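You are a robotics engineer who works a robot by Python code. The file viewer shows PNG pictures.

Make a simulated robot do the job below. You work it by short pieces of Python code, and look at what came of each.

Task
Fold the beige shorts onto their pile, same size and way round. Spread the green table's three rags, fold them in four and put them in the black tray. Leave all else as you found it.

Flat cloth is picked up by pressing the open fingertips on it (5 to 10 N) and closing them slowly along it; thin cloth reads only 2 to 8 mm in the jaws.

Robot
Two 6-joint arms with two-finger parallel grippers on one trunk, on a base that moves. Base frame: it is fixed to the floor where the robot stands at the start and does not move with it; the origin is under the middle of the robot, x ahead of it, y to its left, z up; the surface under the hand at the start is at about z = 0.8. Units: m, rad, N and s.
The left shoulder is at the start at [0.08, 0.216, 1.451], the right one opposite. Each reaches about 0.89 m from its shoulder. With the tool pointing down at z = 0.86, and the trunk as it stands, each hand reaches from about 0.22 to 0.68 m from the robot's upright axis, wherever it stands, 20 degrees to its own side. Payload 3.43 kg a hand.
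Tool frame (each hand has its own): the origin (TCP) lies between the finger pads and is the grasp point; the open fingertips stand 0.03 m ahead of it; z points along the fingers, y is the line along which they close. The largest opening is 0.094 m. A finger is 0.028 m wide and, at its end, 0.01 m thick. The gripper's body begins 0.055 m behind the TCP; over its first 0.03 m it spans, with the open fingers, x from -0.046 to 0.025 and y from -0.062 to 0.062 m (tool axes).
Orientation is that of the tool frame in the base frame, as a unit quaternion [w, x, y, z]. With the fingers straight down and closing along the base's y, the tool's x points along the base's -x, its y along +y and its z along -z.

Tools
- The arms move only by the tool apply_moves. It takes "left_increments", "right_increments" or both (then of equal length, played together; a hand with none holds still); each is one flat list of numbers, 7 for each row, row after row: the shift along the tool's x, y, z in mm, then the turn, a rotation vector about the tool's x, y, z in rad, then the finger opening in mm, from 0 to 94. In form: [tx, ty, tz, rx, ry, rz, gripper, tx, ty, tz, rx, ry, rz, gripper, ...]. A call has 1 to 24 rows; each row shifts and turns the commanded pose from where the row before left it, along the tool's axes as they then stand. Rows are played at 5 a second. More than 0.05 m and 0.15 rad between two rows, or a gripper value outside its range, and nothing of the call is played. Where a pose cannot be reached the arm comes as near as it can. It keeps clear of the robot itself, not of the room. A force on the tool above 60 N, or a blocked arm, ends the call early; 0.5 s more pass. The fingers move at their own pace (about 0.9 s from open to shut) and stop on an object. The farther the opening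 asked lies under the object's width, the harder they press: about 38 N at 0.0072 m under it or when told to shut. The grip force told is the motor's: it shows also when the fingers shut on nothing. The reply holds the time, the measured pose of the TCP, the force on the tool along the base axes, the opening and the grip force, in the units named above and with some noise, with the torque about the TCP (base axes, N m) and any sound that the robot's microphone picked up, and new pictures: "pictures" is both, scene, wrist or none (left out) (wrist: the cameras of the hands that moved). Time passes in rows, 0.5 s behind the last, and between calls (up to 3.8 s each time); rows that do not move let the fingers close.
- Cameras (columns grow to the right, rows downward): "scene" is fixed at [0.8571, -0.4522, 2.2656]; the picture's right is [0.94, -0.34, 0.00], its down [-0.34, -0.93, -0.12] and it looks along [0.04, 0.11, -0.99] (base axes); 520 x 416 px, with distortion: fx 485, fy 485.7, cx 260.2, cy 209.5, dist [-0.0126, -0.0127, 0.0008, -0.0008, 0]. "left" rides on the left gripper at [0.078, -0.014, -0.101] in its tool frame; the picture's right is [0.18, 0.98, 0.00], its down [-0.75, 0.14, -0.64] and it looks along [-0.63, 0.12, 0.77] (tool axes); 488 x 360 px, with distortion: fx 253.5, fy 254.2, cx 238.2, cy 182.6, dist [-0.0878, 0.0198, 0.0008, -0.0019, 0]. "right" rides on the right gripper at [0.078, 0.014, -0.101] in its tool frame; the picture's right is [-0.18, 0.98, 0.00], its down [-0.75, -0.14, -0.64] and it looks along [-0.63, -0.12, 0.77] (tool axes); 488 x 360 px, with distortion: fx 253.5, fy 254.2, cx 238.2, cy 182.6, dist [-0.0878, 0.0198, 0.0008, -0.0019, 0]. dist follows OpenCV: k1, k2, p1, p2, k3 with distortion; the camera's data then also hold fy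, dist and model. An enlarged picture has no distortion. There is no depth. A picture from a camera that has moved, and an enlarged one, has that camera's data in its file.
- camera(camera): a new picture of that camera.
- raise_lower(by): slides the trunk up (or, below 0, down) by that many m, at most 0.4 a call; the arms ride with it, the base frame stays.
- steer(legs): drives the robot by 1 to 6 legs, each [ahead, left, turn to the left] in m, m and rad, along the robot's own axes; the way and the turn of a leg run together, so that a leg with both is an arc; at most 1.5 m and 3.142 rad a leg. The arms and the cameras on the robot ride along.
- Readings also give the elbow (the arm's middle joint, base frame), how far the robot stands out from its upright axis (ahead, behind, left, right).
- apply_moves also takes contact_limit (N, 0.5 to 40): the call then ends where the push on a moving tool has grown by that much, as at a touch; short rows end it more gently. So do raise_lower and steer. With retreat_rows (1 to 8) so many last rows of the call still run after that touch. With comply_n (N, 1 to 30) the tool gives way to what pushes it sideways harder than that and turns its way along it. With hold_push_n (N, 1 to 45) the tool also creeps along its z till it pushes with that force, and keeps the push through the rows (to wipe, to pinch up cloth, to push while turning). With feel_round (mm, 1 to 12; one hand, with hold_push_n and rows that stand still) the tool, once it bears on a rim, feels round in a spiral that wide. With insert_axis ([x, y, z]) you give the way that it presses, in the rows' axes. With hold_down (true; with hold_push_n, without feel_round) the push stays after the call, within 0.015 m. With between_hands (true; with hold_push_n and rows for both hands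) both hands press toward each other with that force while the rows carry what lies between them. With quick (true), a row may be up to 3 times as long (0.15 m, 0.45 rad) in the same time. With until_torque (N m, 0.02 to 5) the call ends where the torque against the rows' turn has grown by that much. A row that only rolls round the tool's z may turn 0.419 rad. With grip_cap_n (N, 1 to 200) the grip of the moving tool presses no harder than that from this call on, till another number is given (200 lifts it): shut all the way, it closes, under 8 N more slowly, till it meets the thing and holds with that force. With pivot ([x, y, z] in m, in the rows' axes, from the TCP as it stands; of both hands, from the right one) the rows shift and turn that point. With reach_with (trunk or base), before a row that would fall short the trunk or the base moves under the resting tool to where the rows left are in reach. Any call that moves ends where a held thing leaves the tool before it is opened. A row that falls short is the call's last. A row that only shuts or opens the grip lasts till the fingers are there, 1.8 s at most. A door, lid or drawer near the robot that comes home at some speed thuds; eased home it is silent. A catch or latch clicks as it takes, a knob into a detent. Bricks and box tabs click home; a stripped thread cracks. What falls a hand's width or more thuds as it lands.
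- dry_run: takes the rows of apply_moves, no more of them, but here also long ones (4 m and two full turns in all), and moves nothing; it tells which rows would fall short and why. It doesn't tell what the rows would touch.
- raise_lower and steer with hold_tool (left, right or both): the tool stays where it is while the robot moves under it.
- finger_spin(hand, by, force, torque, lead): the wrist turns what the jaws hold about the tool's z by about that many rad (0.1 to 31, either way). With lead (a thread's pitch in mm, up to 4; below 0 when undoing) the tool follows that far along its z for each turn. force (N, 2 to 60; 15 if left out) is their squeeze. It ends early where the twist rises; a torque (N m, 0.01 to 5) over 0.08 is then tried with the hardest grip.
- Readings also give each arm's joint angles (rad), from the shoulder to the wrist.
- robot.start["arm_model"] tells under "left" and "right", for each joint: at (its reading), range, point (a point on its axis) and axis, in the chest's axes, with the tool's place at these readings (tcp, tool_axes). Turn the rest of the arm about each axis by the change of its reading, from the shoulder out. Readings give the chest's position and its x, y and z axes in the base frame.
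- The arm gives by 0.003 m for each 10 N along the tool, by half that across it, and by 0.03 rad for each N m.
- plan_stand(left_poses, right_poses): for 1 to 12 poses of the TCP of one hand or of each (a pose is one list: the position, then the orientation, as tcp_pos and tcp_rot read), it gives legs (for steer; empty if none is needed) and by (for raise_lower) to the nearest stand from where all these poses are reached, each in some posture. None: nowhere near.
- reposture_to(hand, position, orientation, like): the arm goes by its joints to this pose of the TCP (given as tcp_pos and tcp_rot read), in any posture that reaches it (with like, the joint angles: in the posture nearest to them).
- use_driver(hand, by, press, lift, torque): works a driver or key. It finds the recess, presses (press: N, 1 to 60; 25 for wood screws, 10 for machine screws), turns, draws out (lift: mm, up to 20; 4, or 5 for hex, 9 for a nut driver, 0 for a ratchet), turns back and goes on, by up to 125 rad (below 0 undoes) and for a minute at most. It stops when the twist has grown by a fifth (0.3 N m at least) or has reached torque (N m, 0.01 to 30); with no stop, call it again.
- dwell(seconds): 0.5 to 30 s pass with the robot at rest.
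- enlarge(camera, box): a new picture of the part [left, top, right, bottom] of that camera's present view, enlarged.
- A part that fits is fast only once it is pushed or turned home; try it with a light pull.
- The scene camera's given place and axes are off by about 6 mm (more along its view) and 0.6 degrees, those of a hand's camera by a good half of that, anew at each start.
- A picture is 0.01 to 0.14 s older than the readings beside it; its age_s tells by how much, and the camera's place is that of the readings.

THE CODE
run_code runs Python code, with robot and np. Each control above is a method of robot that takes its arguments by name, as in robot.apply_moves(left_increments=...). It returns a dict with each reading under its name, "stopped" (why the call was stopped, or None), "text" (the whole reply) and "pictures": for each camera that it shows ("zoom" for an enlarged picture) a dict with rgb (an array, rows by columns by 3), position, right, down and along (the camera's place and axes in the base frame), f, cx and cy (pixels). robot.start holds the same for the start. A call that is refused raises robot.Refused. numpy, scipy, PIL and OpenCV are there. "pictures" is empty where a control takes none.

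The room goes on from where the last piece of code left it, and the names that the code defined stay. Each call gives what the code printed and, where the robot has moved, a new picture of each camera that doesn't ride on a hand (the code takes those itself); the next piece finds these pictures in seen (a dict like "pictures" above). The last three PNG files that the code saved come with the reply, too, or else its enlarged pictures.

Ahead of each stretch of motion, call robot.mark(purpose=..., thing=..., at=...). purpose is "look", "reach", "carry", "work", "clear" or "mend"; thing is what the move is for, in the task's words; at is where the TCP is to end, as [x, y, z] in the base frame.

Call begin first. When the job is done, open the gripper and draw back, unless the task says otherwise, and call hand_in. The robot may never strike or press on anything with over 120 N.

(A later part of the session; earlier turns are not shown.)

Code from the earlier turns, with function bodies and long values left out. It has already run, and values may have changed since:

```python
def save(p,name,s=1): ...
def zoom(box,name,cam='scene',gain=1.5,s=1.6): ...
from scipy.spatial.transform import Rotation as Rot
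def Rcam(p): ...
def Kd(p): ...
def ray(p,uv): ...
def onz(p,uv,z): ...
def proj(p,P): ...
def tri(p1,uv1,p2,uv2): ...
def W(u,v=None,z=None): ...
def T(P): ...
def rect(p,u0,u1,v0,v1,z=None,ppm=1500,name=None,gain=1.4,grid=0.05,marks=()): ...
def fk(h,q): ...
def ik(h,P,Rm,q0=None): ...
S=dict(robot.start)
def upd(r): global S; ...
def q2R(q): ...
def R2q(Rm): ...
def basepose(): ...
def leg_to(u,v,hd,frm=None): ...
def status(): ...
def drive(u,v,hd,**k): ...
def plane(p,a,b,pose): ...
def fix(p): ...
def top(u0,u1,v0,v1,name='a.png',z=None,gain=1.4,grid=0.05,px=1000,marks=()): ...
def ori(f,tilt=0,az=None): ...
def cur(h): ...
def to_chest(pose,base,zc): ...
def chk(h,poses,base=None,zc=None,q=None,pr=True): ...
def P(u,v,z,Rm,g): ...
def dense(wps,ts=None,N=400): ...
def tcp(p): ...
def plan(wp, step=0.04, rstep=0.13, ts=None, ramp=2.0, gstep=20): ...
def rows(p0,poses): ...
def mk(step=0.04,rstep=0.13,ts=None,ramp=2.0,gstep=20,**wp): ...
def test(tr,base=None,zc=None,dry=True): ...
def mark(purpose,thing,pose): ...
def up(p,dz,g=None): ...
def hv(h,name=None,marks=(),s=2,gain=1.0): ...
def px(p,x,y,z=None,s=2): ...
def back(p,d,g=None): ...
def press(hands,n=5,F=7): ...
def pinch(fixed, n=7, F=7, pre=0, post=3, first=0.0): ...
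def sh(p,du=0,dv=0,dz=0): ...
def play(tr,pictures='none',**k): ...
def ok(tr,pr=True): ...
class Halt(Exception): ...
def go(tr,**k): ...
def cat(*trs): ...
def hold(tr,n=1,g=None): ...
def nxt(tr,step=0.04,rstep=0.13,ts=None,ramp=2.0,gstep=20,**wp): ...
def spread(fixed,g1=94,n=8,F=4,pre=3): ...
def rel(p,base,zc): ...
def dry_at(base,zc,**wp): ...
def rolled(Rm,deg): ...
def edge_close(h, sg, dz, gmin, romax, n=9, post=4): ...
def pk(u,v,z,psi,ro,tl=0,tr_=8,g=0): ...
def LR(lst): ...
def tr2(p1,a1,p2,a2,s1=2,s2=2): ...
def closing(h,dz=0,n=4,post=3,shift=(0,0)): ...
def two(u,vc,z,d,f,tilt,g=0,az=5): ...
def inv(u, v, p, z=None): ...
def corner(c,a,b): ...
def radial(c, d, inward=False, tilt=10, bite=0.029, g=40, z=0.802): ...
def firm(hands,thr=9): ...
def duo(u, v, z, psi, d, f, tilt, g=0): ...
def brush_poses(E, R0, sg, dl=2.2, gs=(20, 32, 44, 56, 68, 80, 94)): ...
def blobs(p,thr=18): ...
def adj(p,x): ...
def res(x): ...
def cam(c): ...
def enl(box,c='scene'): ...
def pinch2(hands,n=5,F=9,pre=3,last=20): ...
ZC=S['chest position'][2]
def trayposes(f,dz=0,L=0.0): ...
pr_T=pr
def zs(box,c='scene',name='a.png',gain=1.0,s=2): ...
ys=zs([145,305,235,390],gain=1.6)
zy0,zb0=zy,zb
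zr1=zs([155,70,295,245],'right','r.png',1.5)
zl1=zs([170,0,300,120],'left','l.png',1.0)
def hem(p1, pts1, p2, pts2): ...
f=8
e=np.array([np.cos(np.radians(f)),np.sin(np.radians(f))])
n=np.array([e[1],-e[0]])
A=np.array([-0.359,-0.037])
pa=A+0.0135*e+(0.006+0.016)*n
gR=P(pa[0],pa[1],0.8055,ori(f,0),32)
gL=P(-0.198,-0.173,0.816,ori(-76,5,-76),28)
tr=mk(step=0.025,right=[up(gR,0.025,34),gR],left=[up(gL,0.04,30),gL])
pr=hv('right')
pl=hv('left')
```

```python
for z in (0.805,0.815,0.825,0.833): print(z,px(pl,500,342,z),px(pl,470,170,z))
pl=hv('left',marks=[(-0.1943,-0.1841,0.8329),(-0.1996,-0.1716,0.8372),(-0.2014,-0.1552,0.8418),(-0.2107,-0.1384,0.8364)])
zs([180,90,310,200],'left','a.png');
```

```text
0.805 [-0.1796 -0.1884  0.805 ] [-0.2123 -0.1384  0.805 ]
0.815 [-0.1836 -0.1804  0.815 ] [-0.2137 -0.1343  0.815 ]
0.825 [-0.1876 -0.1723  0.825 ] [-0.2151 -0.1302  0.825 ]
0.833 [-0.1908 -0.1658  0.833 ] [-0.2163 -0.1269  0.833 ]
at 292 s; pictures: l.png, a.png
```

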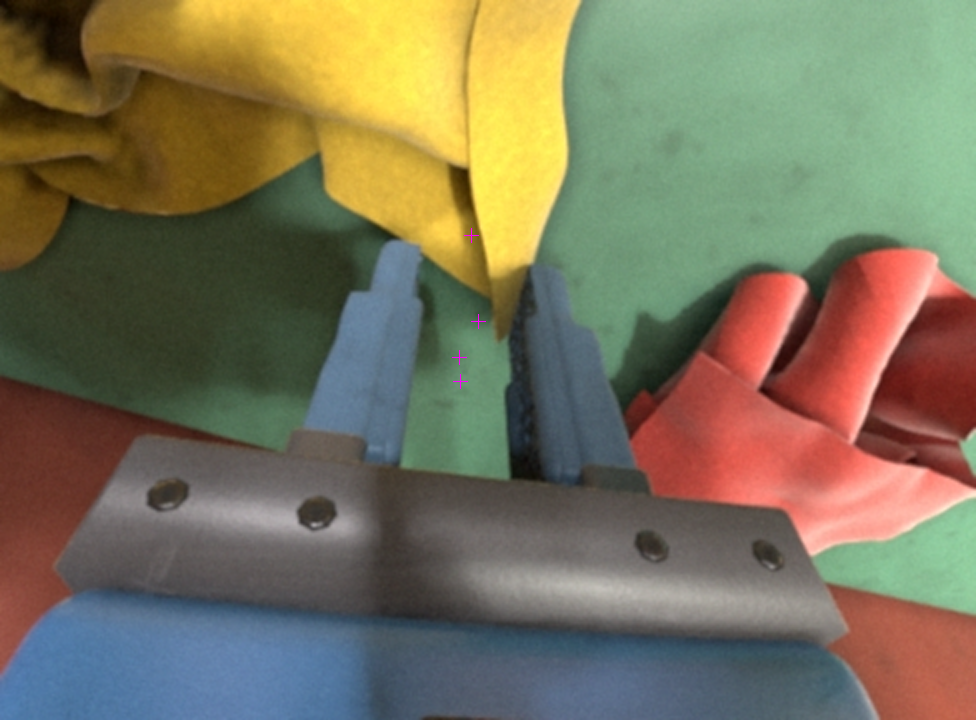

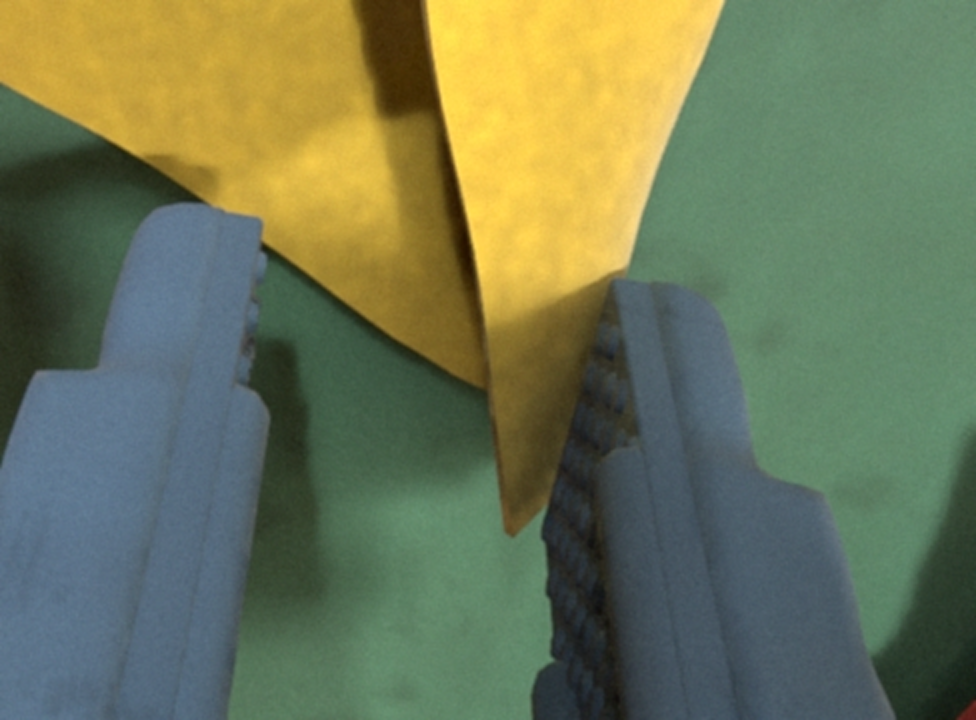

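```python
mark('work','yellow rag',P(pa[0],pa[1],0.802,ori(8,0),0))
pinch2(['right'],n=4,F=9,pre=3,last=14); firm(['right'])
gL=P(-0.193,-0.171,0.809,ori(-72,5,-72),46)
tr=mk(step=0.012,gstep=10,ramp=1,left=[P(-0.193,-0.171,0.821,ori(-74,5,-74),44),gL])
mark('mend','yellow rag',gL); go(tr)
pr=hv('right'); pl=hv('left'); zs([160,80,330,210],'left','a.png'); status()
```

```text
>> None {'right': (0.002, 37.7, [-0.3415, -0.058, 0.8019], [0.8, -2.5, 9.0])} 294.4
t 295.7 stopped None base [ -0.405   0.327 -90.648] chest z 1.4301
left tcp [-0.194  -0.169   0.8393] z [ 0.03 -0.08 -1.  ] y [ 0.95  0.31 -0.  ] F [-0.3 -0.1  0.3] w 0.0452 gf 0.0 q [-0.02  0.12  0.    1.47 -0.03 -1.51  0.34] elb [-0.19  0.17  1.08]
right tcp [-0.3417 -0.0577  0.8319] z [ 0.01 -0.01 -1.  ] y [-0.14  0.99 -0.01] F [ 1.3 -2.4  8.9] w 0.002 gf 37.7 q [-0.74  0.16  0.    1.4   0.   -1.55 -0.98] elb [-0.56  0.18  1.08]
at 296 s; pictures: scene, r.png, l.png, a.png
```

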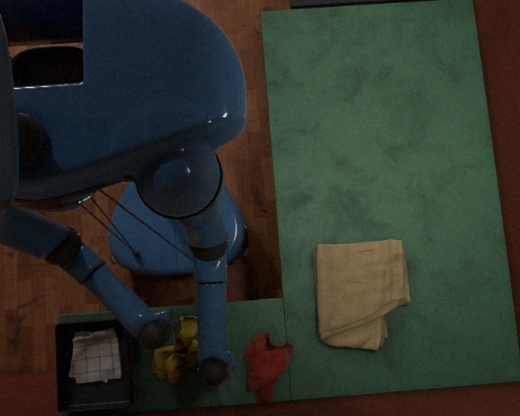

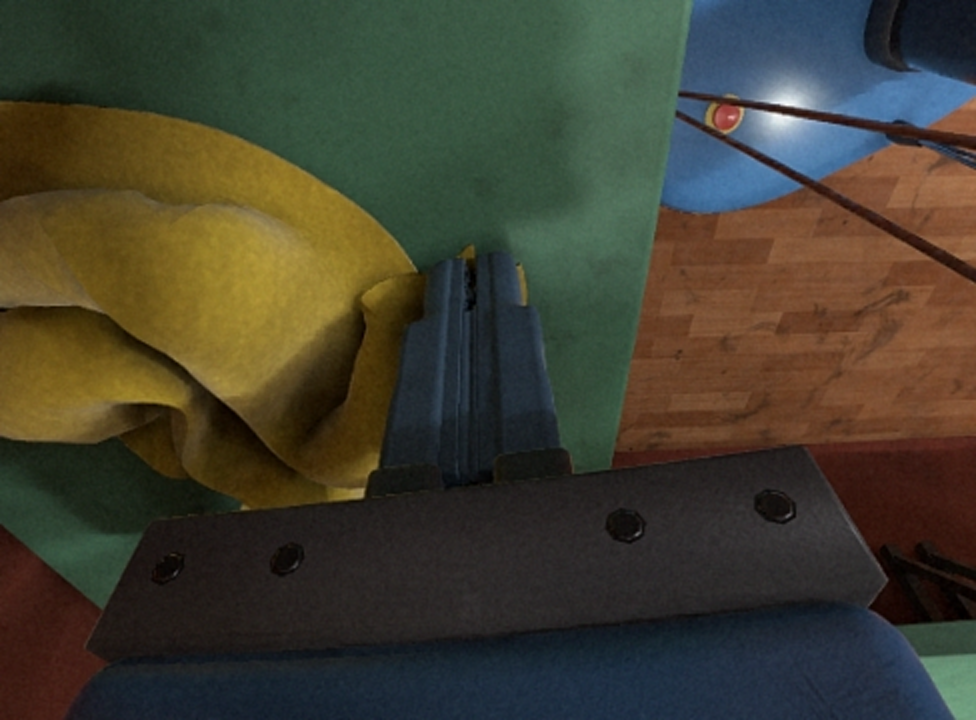

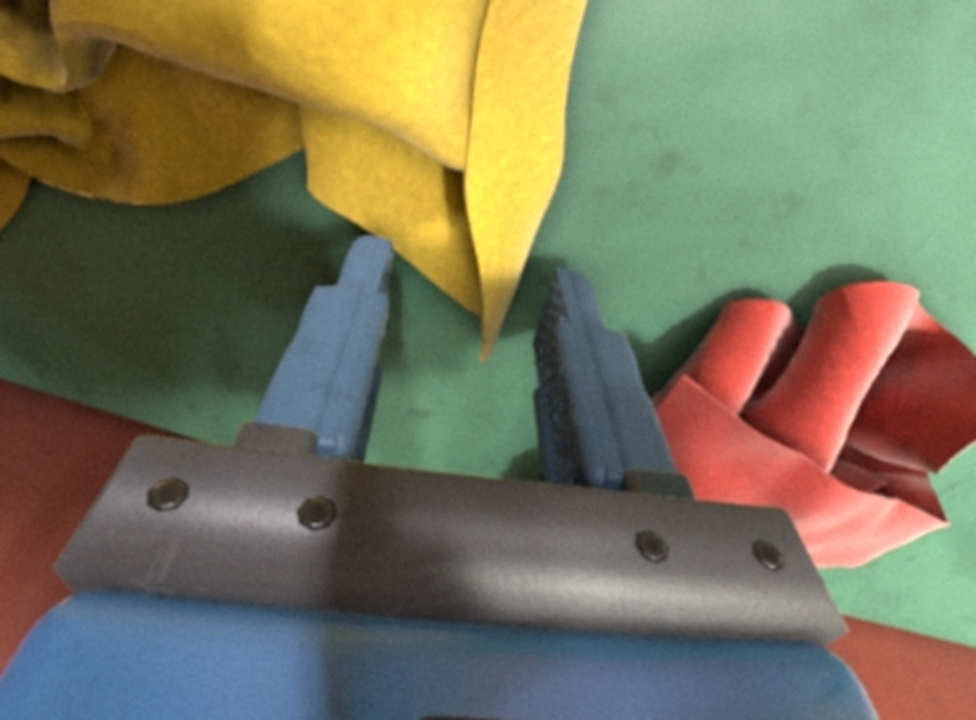

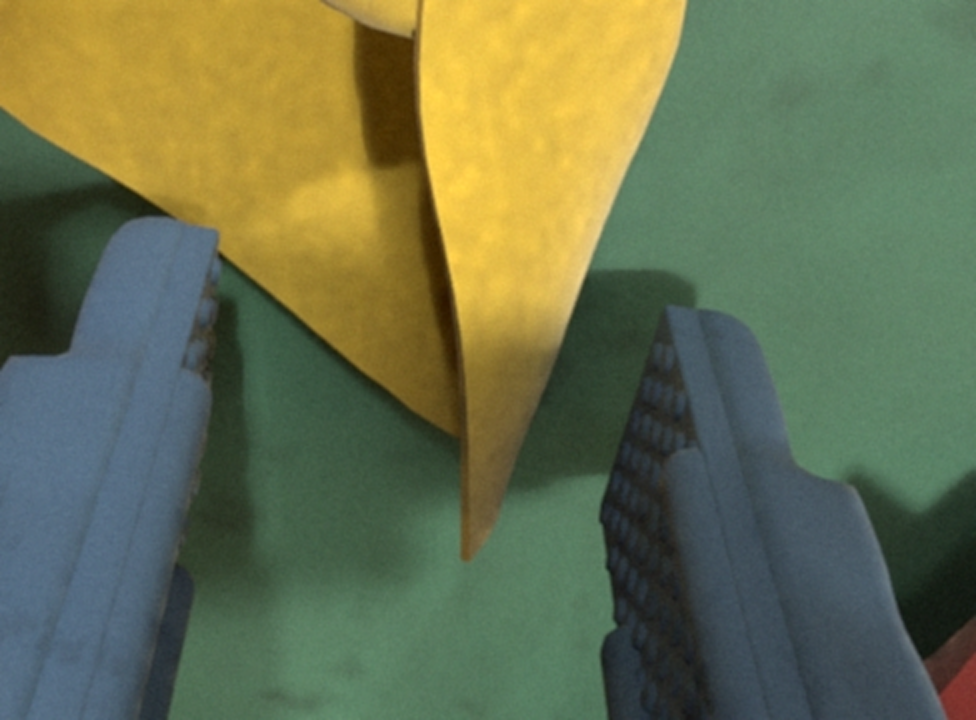

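```python
mark('work','yellow rag',gL)
go({'left':closing('left',dz=0.001,n=4,post=3,shift=(0.002,0))}); firm(['left']); status()
pl=hv('left')
def pair(u,v,z,hd,d,tilt,g=0,fl=90,fr=90):
    # hands d apart across heading hd, leaning toward hd; yaws relative to hd
    e=np.array([-np.sin(np.radians(hd)),np.cos(np.radians(hd))])*d/2
    return (P(u+e[0],v+e[1],z,ori(hd+fl,tilt,hd),g),P(u-e[0],v-e[1],z,ori(hd+fr,tilt,hd),g))
for z,tl,v,u in [(1.13,35,-0.12,-0.39),(1.13,40,-0.12,-0.39),(1.15,40,-0.16,-0.39),(1.10,30,-0.12,-0.36)]:
    l,r_=pair(u,v,z,-90,0.21,tl); print(z,tl,v); chk('left',[l],q=S['left_joint angles']+np.array([0,0,0,0,0,0,-1.2])); chk('right',[r_])
```

```text
>> ['left_mean force: [-0.02, 0.27, 0.14]', 'right_mean force: [0.66, -2.63, 8.76]']
t 297.8 stopped None base [ -0.405   0.327 -90.648] chest z 1.4301
left tcp [-0.1918 -0.169   0.84  ] z [ 0.03 -0.08 -1.  ] y [ 0.95  0.31 -0.  ] F [-0.1  0.2  0.2] w 0.002 gf 38.1 q [-0.01  0.12  0.    1.47 -0.03 -1.51  0.34] elb [-0.19  0.17  1.08]
right tcp [-0.3417 -0.0577  0.8319] z [ 0.01 -0.01 -1.  ] y [-0.14  0.99 -0.01] F [ 1.5 -2.3  8.9] w 0.002 gf 37.7 q [-0.74  0.16  0.    1.4   0.   -1.55 -0.98] elb [-0.56  0.18  1.08]
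1.13 35 -0.12
l 0 [-0.285 -0.12   1.13 ] err 0.0007 q [-0.38  0.04  2.56 -0.24 -2.01  1.79] mg 0.00 elb [-0.21  0.2   1.07]
r 0 [-0.495 -0.12   1.13 ] err 0.0010 q [-0.51  0.08  2.5  -0.31 -2.01 -1.29] mg 0.00 elb [-0.59  0.19  1.07]
1.13 40 -0.12
l 0 [-0.285 -0.12   1.13 ] err 0.0045 q [-0.41 -0.02  2.57 -0.29 -1.89  1.81] mg 0.00 elb [-0.2   0.22  1.07]
r 0 [-0.495 -0.12   1.13 ] err 0.0000 q [-0.54  0.02  2.53 -0.35 -1.9  -1.27] mg 0.04 elb [-0.6   0.21  1.07]
1.15 40 -0.16
l 0 [-0.285 -0.16   1.15 ] err 0.0000 q [-0.35  0.11  2.5  -0.24 -1.94  1.76] mg 0.07 elb [-0.22  0.17  1.07]
r 0 [-0.495 -0.16   1.15 ] err 0.0000 q [-0.47  0.15  2.45 -0.31 -1.93 -1.32] mg 0.07 elb [-0.58  0.17  1.08]
1.1 30 -0.12
l 0 [-0.255 -0.12   1.1  ] err 0.0000 q [-0.25  0.01  2.51 -0.14 -2.    1.74] mg 0.01 elb [-0.2   0.21  1.07]
r 0 [-0.465 -0.12   1.1  ] err 0.0012 q [-0.57  0.1   2.39 -0.3  -2.01 -1.21] mg 0.00 elb [-0.58  0.19  1.07]
at 298 s; pictures: scene, l.png
```

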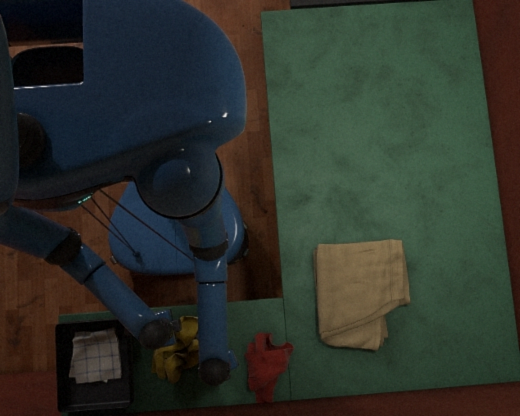

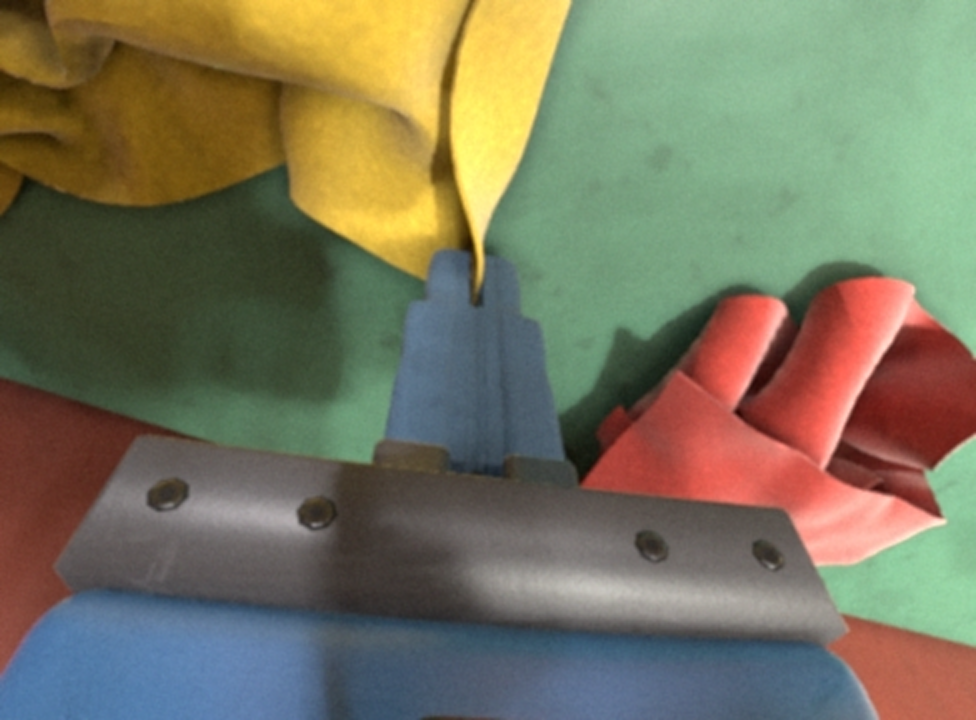

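```python
cl,cr=cur('left'),cur('right')
w=[(P(-0.192,-0.166,0.87,ori(-60,8,-80),0),P(-0.352,-0.07,0.865,ori(7,5,-90),0)),
   (P(-0.205,-0.16,0.99,ori(-25,20,-90),0),P(-0.392,-0.12,0.985,ori(3,20,-90),0)),
   pair(-0.325,-0.17,1.14,-90,0.20,39)]
tr=mk(step=0.035,**LR(w)); test(tr)
mark('carry','yellow rag',w[-1][1]); go(tr); status()
a=zs([110,290,270,416],gain=1.6); pr=hv('right'); pl=hv('left')
```

```text
left 13 rows; ik err 0.0000 margin 0.07 dq 0.13 elbow z 1.07 bad [] q [-0.12  0.09  2.49 -0.09 -1.91  1.64]
right 13 rows; ik err 0.0000 margin 0.10 dq 0.11 elbow z 1.07 bad [] q [-0.64  0.23  2.29 -0.4  -1.91 -1.2 ]
every row is in reach
t 300.9 stopped None base [ -0.405   0.327 -90.648] chest z 1.43
left tcp [-0.2243 -0.1515  1.1628] z [ 0.   -0.63 -0.78] y [-0.    0.78 -0.63] F [ 0.1  0.3 -1. ] w 0.002 gf 38.3 q [-0.13  0.09  0.    2.49 -0.09 -1.9   1.65] elb [-0.2   0.18  1.07]
right tcp [-0.4249 -0.1532  1.1585] z [-0.   -0.62 -0.78] y [-0.01  0.78 -0.62] F [ 0.6 -1.3 -0.7] w 0.002 gf 38.0 q [-0.62  0.23  0.    2.28 -0.39 -1.9  -1.21] elb [-0.55  0.15  1.09]
at 302 s; pictures: scene, a.png, r.png, l.png
```

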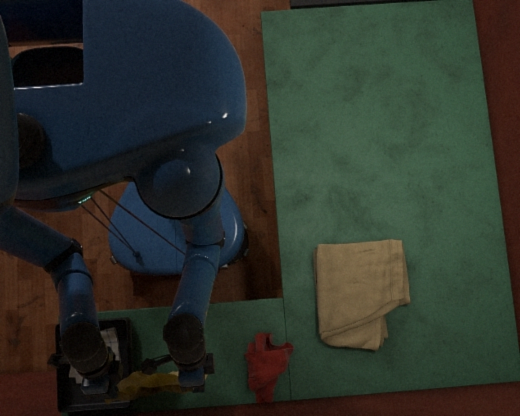

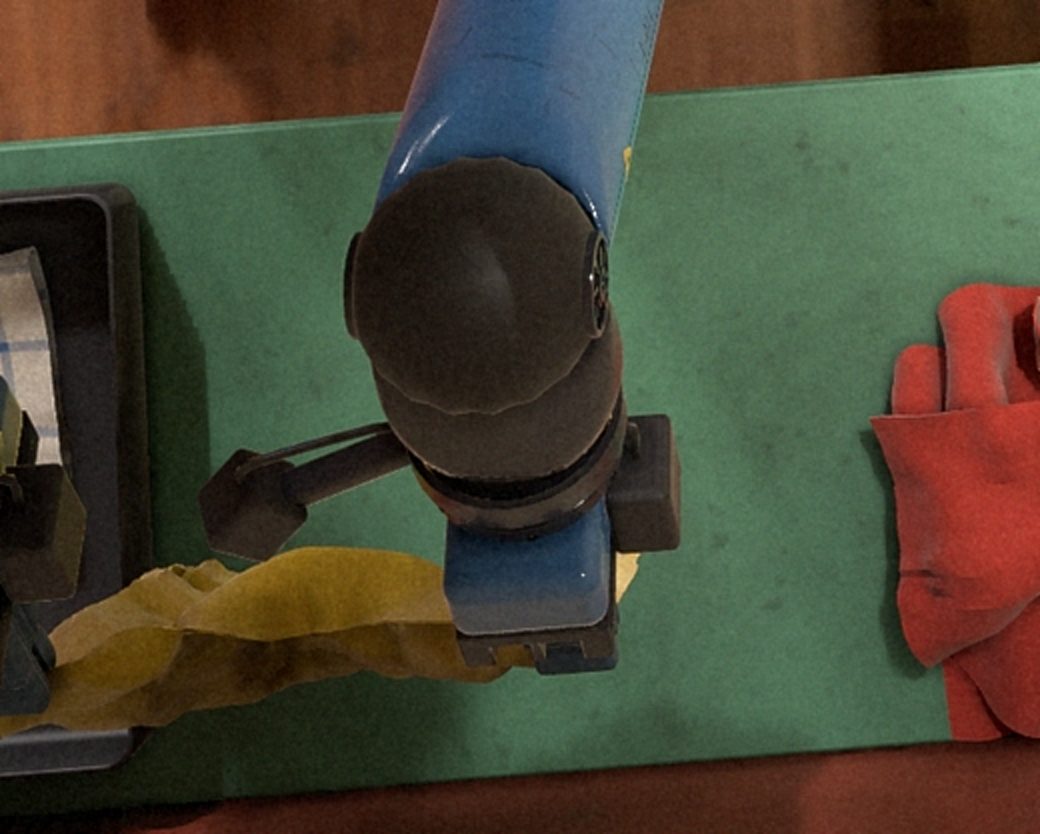

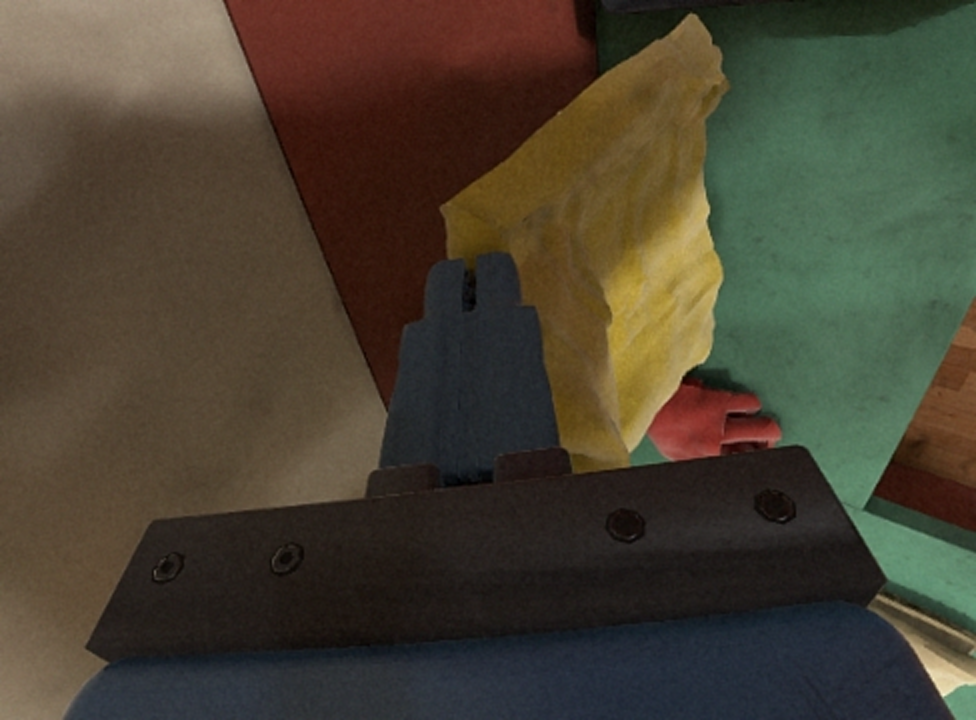

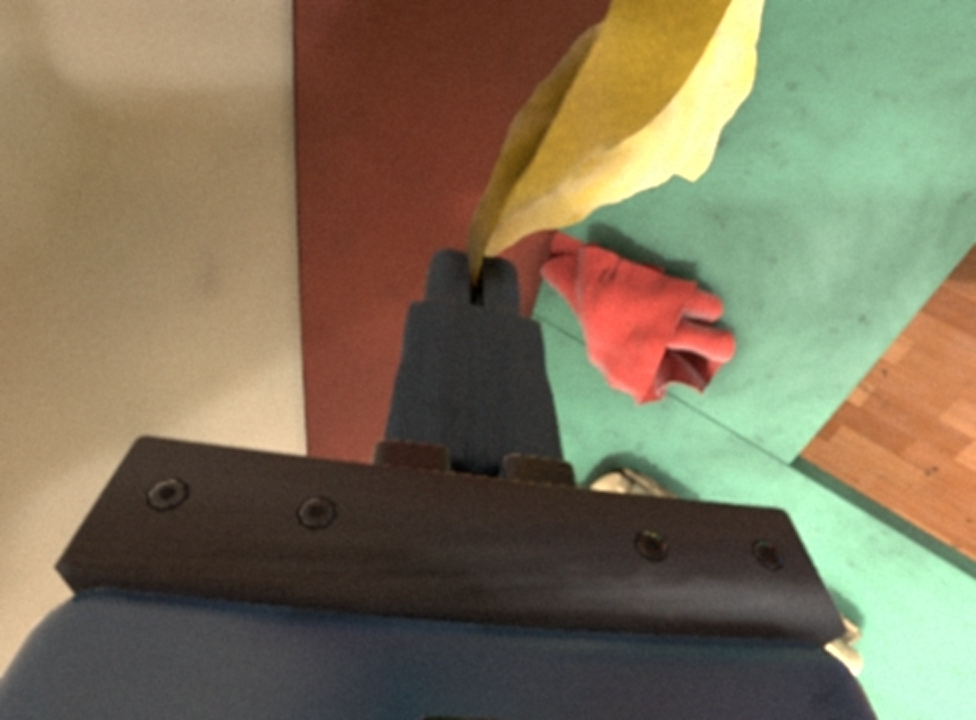

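```python
print('bottom +u',tr2(pr,(708,360),pl,(695,181)), tr2(a,(638,556),pl,(695,181)))
for z in (0.88,0.90,0.92): print(z,px(pr,695,14,z))
BW2=(-0.27,0.34,0)
l,r_=cur('left'),cur('right')
# where the hands will be after the drive
def fut(p,base):
    b=basepose(); Rb=Rot.from_euler('z',base[2]-b[2],degrees=True).as_matrix()
    return (Rb@(p[0]-[b[0],b[1],0])+[base[0],base[1],0],Rb@p[1],p[2])
print(fut(l,BW2)[0],fut(r_,BW2)[0])
vc=0.42
w=[pair(0.40,vc,1.08,0,0.225,32),pair(0.44,vc,1.035,0,0.225,30),pair(0.33,vc,0.955,0,0.225,30),pair(0.23,vc,0.88,0,0.225,32),pair(0.15,vc,0.816,0,0.225,34)]
for h in ('left','right'): chk(h,LR(w)[h],BW2,ZC)
print(dry_at(BW2,ZC,**LR(w)))
```

```text
bottom +u (array([-0.2189, -0.1777,  0.8867]), np.float64(0.0105)) (array([-0.2241, -0.1796,  0.9085]), np.float64(0.003))
0.88 [-0.4635 -0.2043  0.88  ]
0.9 [-0.4659 -0.1974  0.9   ]
0.92 [-0.4684 -0.1904  0.92  ]
[0.22480809 0.52637236 1.13949953] [0.22857132 0.32566812 1.13500613]
l 0 [0.4   0.532 1.08 ] err 0.0000 q [-0.05  0.45  1.77 -0.03 -1.65  1.61] mg 0.35 elb [-0.    0.55  1.12]
l 1 [0.44  0.532 1.035] err 0.0000 q [-0.05  0.52  1.5  -0.02 -1.5   1.61] mg 0.51 elb [0.02 0.55 1.13]
l 2 [0.33  0.532 0.955] err 0.0000 q [-0.06  0.16  1.78 -0.03 -1.42  1.63] mg 0.59 elb [-0.1   0.55  1.08]
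l 3 [0.23  0.532 0.88 ] err 0.0000 q [-0.08 -0.16  1.89 -0.05 -1.17  1.66] mg 0.67 elb [-0.21  0.56  1.07]
l 4 [0.15  0.532 0.816] err 0.0000 q [-0.11 -0.39  1.85 -0.08 -0.88  1.71] mg 0.71 elb [-0.29  0.57  1.08]
r 0 [0.4   0.308 1.08 ] err 0.0000 q [-0.37  0.53  1.62 -0.2  -1.62 -1.26] mg 0.38 elb [0.01 0.2  1.14]
r 1 [0.44  0.308 1.035] err 0.0000 q [-0.34  0.6   1.35 -0.17 -1.46 -1.25] mg 0.55 elb [0.03 0.2  1.15]
r 2 [0.33  0.308 0.955] err 0.0000 q [-0.43  0.26  1.64 -0.21 -1.42 -1.16] mg 0.58 elb [-0.07  0.18  1.09]
r 3 [0.23  0.308 0.88 ] err 0.0000 q [-0.55 -0.02  1.75 -0.3  -1.25 -0.99] mg 0.76 elb [-0.17  0.14  1.07]
r 4 [0.15  0.308 0.816] err 0.0000 q [-0.72 -0.2   1.71 -0.43 -1.08 -0.73] mg 0.86 elb [-0.22  0.1   1.07]
every row is in reach
at 304 s; pictures: scene
```

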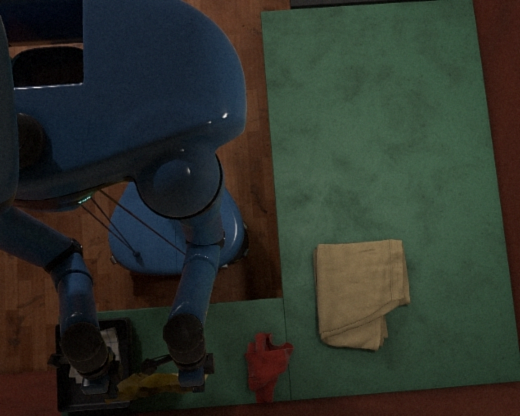

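```python
BW2=(-0.27,0.39,0); vc=0.42
e=pair(0.42,vc,1.075,0,0.218,30)
mark('carry','yellow rag',e[1])
r=drive(*BW2); print(r['stopped'])
tr=mk(step=0.035,**LR([pair(0.33,0.44,1.12,0,0.21,34),e])); go(tr); status()
a=top(0.15,0.65,0.17,0.67,'a.png',z=1.0,gain=1.3); pr=hv('right'); pl=hv('left')
```

```text
None
t 311.1 stopped None base [-0.265  0.39  -1.038] chest z 1.43
left tcp [0.405  0.5297 1.1013] z [ 0.5  -0.   -0.86] y [-0.86 -0.   -0.5 ] F [-0.2  0.2 -0.4] w 0.002 gf 38.3 q [-0.14  0.51  0.    1.66 -0.08 -1.65  1.7 ] elb [0.02 0.57 1.13]
right tcp [0.4049 0.3125 1.1015] z [ 0.5   0.   -0.87] y [-0.87 -0.   -0.5 ] F [-0.1 -0.3 -0.2] w 0.002 gf 37.8 q [-0.29  0.56  0.    1.57 -0.14 -1.62 -1.34] elb [0.02 0.23 1.14]
at 313 s; pictures: scene, a.png, r.png, l.png
```

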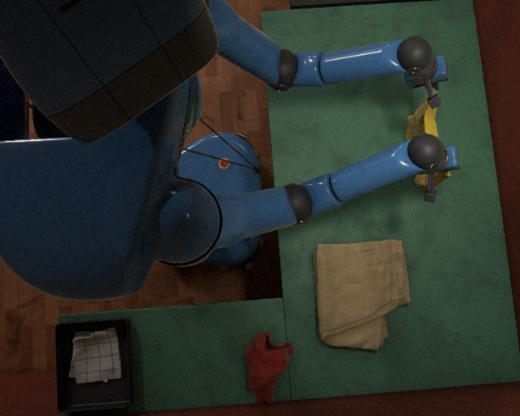

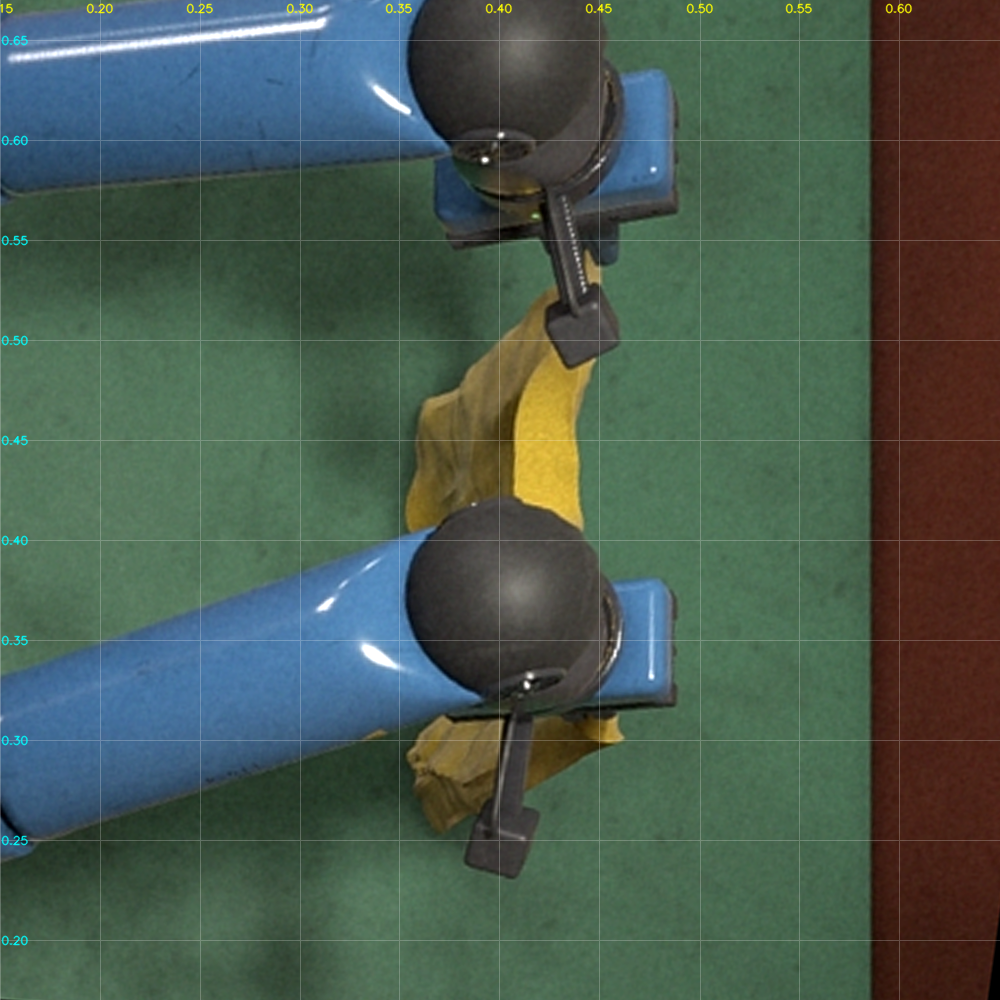

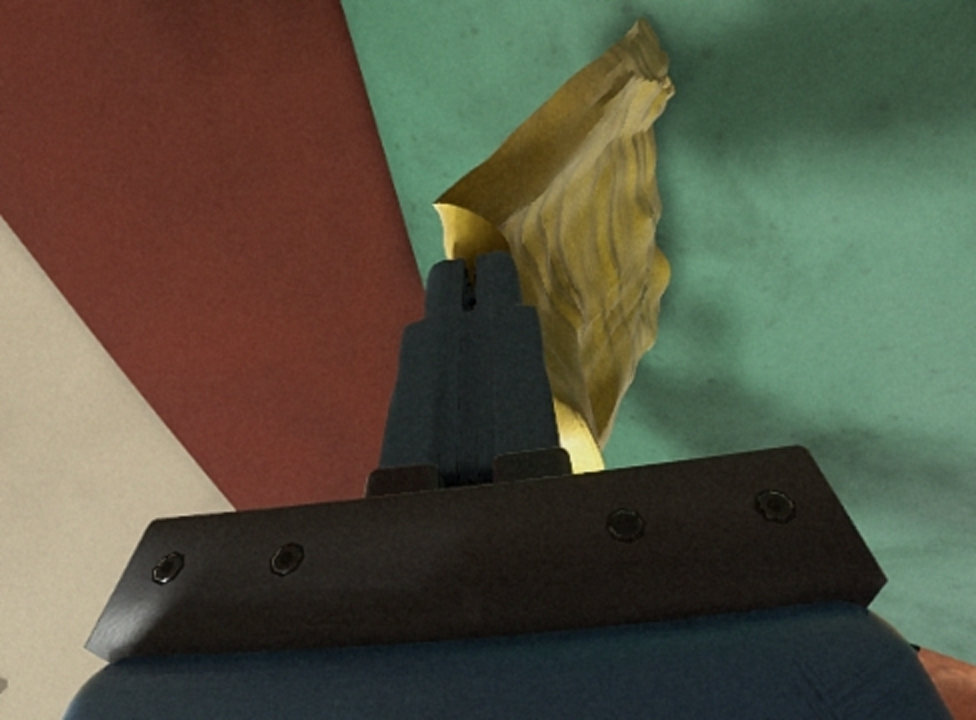

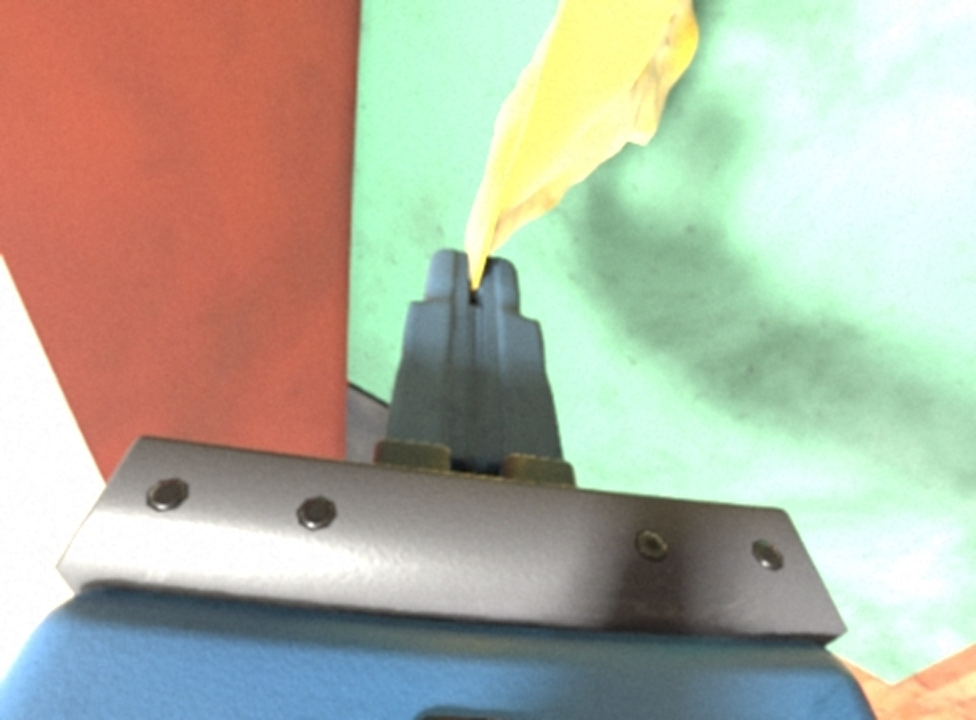

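```python
d=0.226
w=[pair(0.43,vc,1.045,0,0.223,30),pair(0.385,vc,1.015,0,d,30),pair(0.31,vc,0.955,0,d,31),pair(0.22,vc,0.878,0,d,33),pair(0.142,vc,0.818,0,d,34)]
tr=mk(step=0.028,**LR(w)); test(tr)
mark('work','yellow rag',w[-1][1]); go(tr); status()
a=top(0.0,0.5,0.17,0.67,'a.png',gain=1.3); pr=hv('right'); pl=zs([0,0,488,360],'left','l.png')
```

```text
left 16 rows; ik err 0.0000 margin 0.39 dq 0.07 elbow z 1.07 bad [] q [-0.34 -0.4   1.87 -0.25 -0.92  2.02]
right 16 rows; ik err 0.0000 margin 0.42 dq 0.08 elbow z 1.07 bad [] q [-0.61 -0.31  1.8  -0.37 -1.02 -0.86]
every row is in reach
t 318.6 stopped None base [-0.265  0.39  -1.038] chest z 1.43
left tcp [0.1245 0.5338 0.8435] z [ 0.56 -0.   -0.83] y [-0.83  0.   -0.56] F [-0.6  2.1 -0.7] w 0.002 gf 38.3 q [-0.34 -0.39  0.    1.87 -0.24 -0.93  2.01] elb [-0.28  0.64  1.08]
right tcp [0.1249 0.3061 0.8429] z [ 0.56 -0.   -0.83] y [-0.83 -0.   -0.56] F [-0.8  2.5 -0.1] w 0.002 gf 38.1 q [-0.6  -0.3   0.    1.8  -0.37 -1.02 -0.87] elb [-0.25  0.14  1.07]
at 319 s; pictures: scene, a.png, r.png, l.png
```

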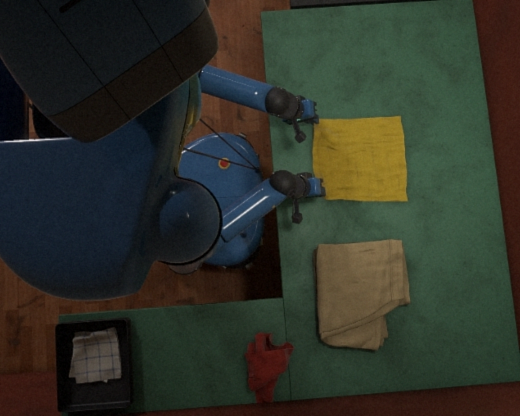

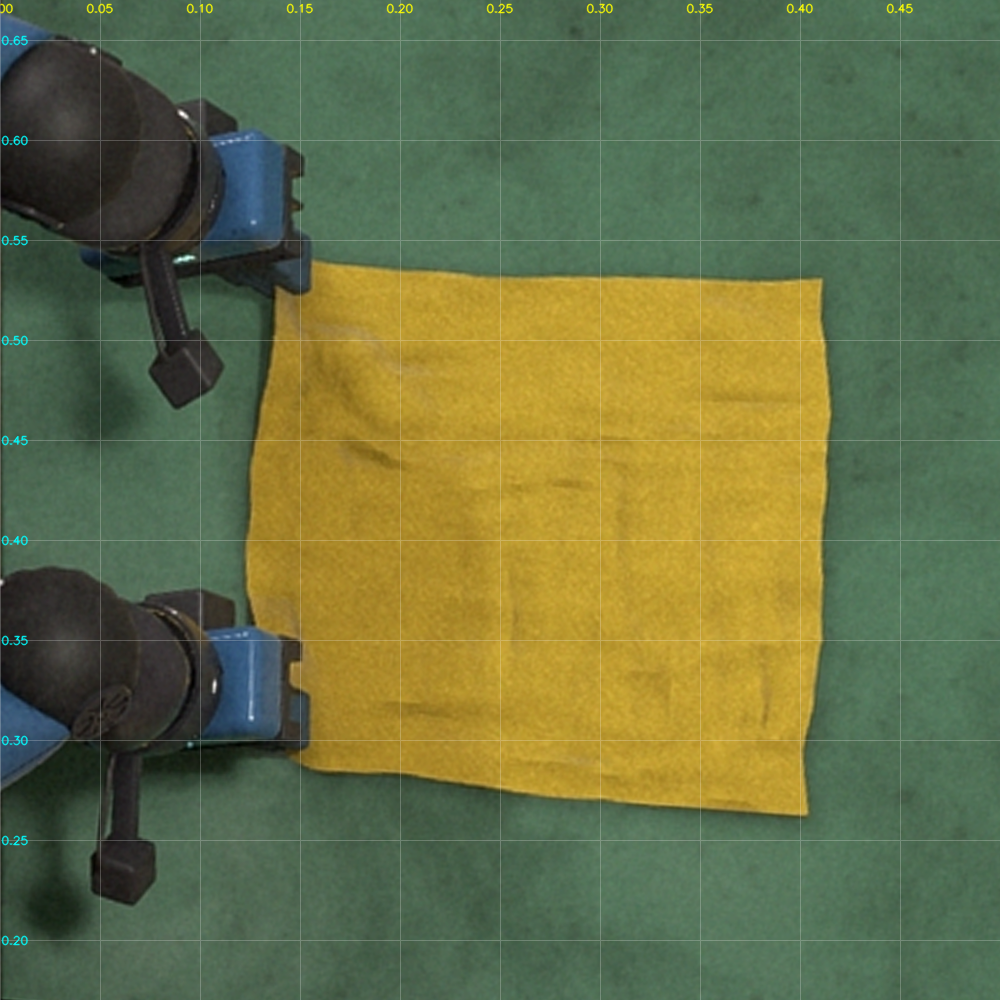

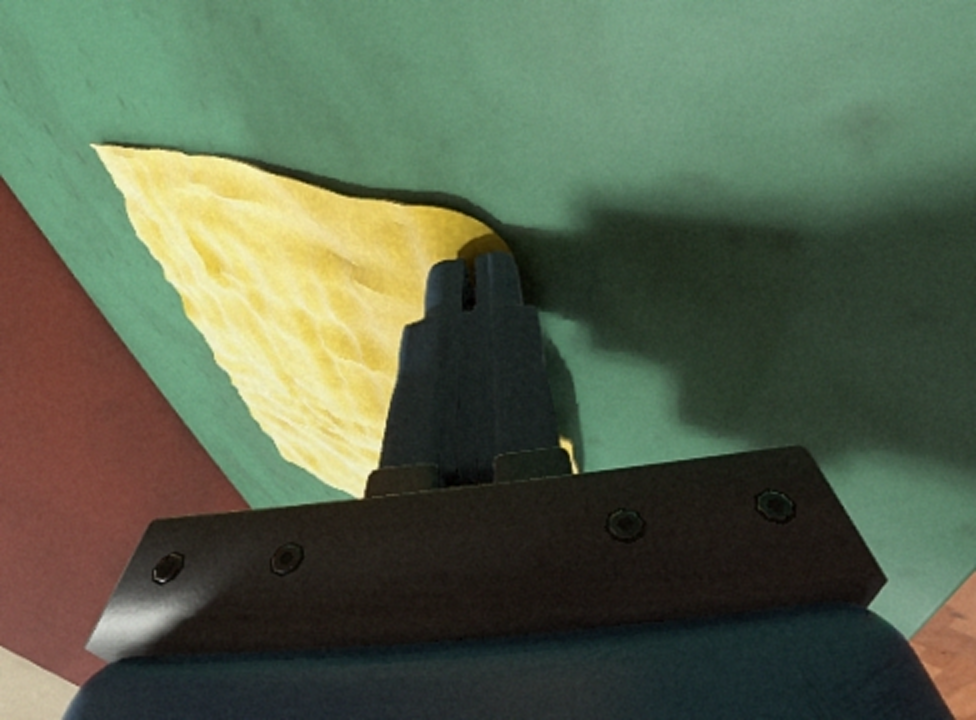

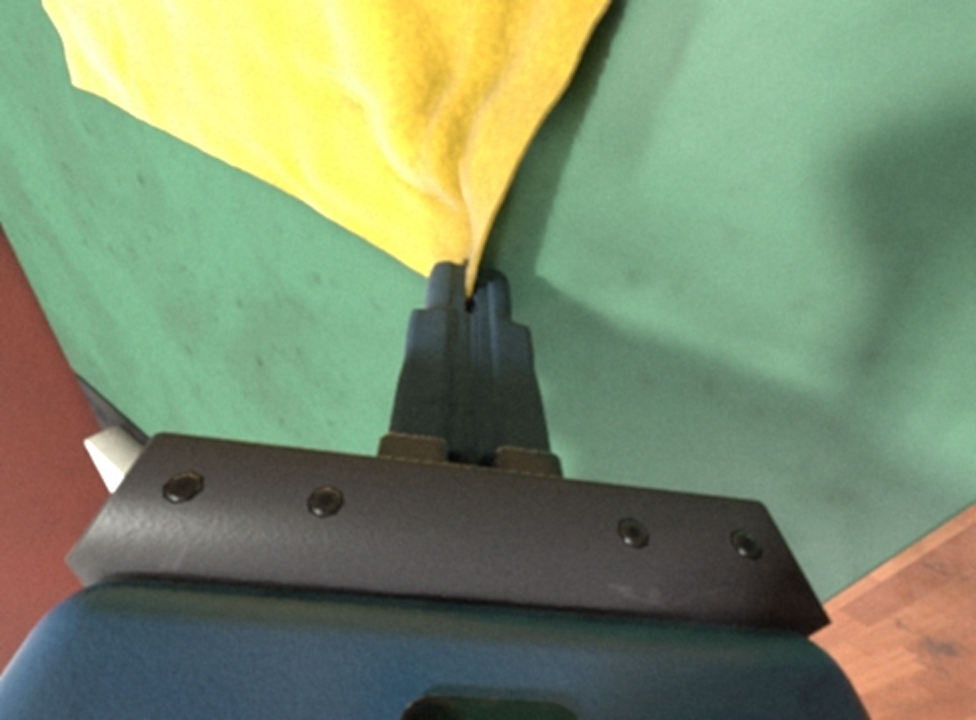

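```python
def pr2(uL,vL,uR,vR,z,tilt,g,fl=90,fr=90): return (P(uL,vL,z,ori(fl,tilt,0),g),P(uR,vR,z,ori(fr,tilt,0),g))
w=[pr2(0.128,0.535,0.120,0.297,0.813,38,0)]
mark('work','yellow rag',w[0][1]); go(mk(step=0.01,ramp=1.5,**LR(w))); status()
a=top(0.0,0.5,0.17,0.67,'a.png',gain=1.3); pr=zs([150,60,340,200],'right','r.png'); pl=zs([150,40,340,180],'left','l.png')
```

```text
t 319.9 stopped None base [-0.265  0.39  -1.038] chest z 1.43
left tcp [0.1093 0.5346 0.8363] z [ 0.61  0.   -0.79] y [-0.79 -0.   -0.61] F [-0.5  1.8 -0.6] w 0.002 gf 38.2 q [-0.38 -0.45  0.    1.85 -0.34 -0.81  2.14] elb [-0.3   0.65  1.09]
right tcp [0.1014 0.2968 0.8368] z [ 0.62  0.   -0.79] y [-0.79 -0.   -0.62] F [-0.5  0.7  0.4] w 0.002 gf 38.1 q [-0.65 -0.39  0.    1.81 -0.47 -0.92 -0.75] elb [-0.27  0.11  1.08]
at 320 s; pictures: scene, a.png, r.png, l.png
```

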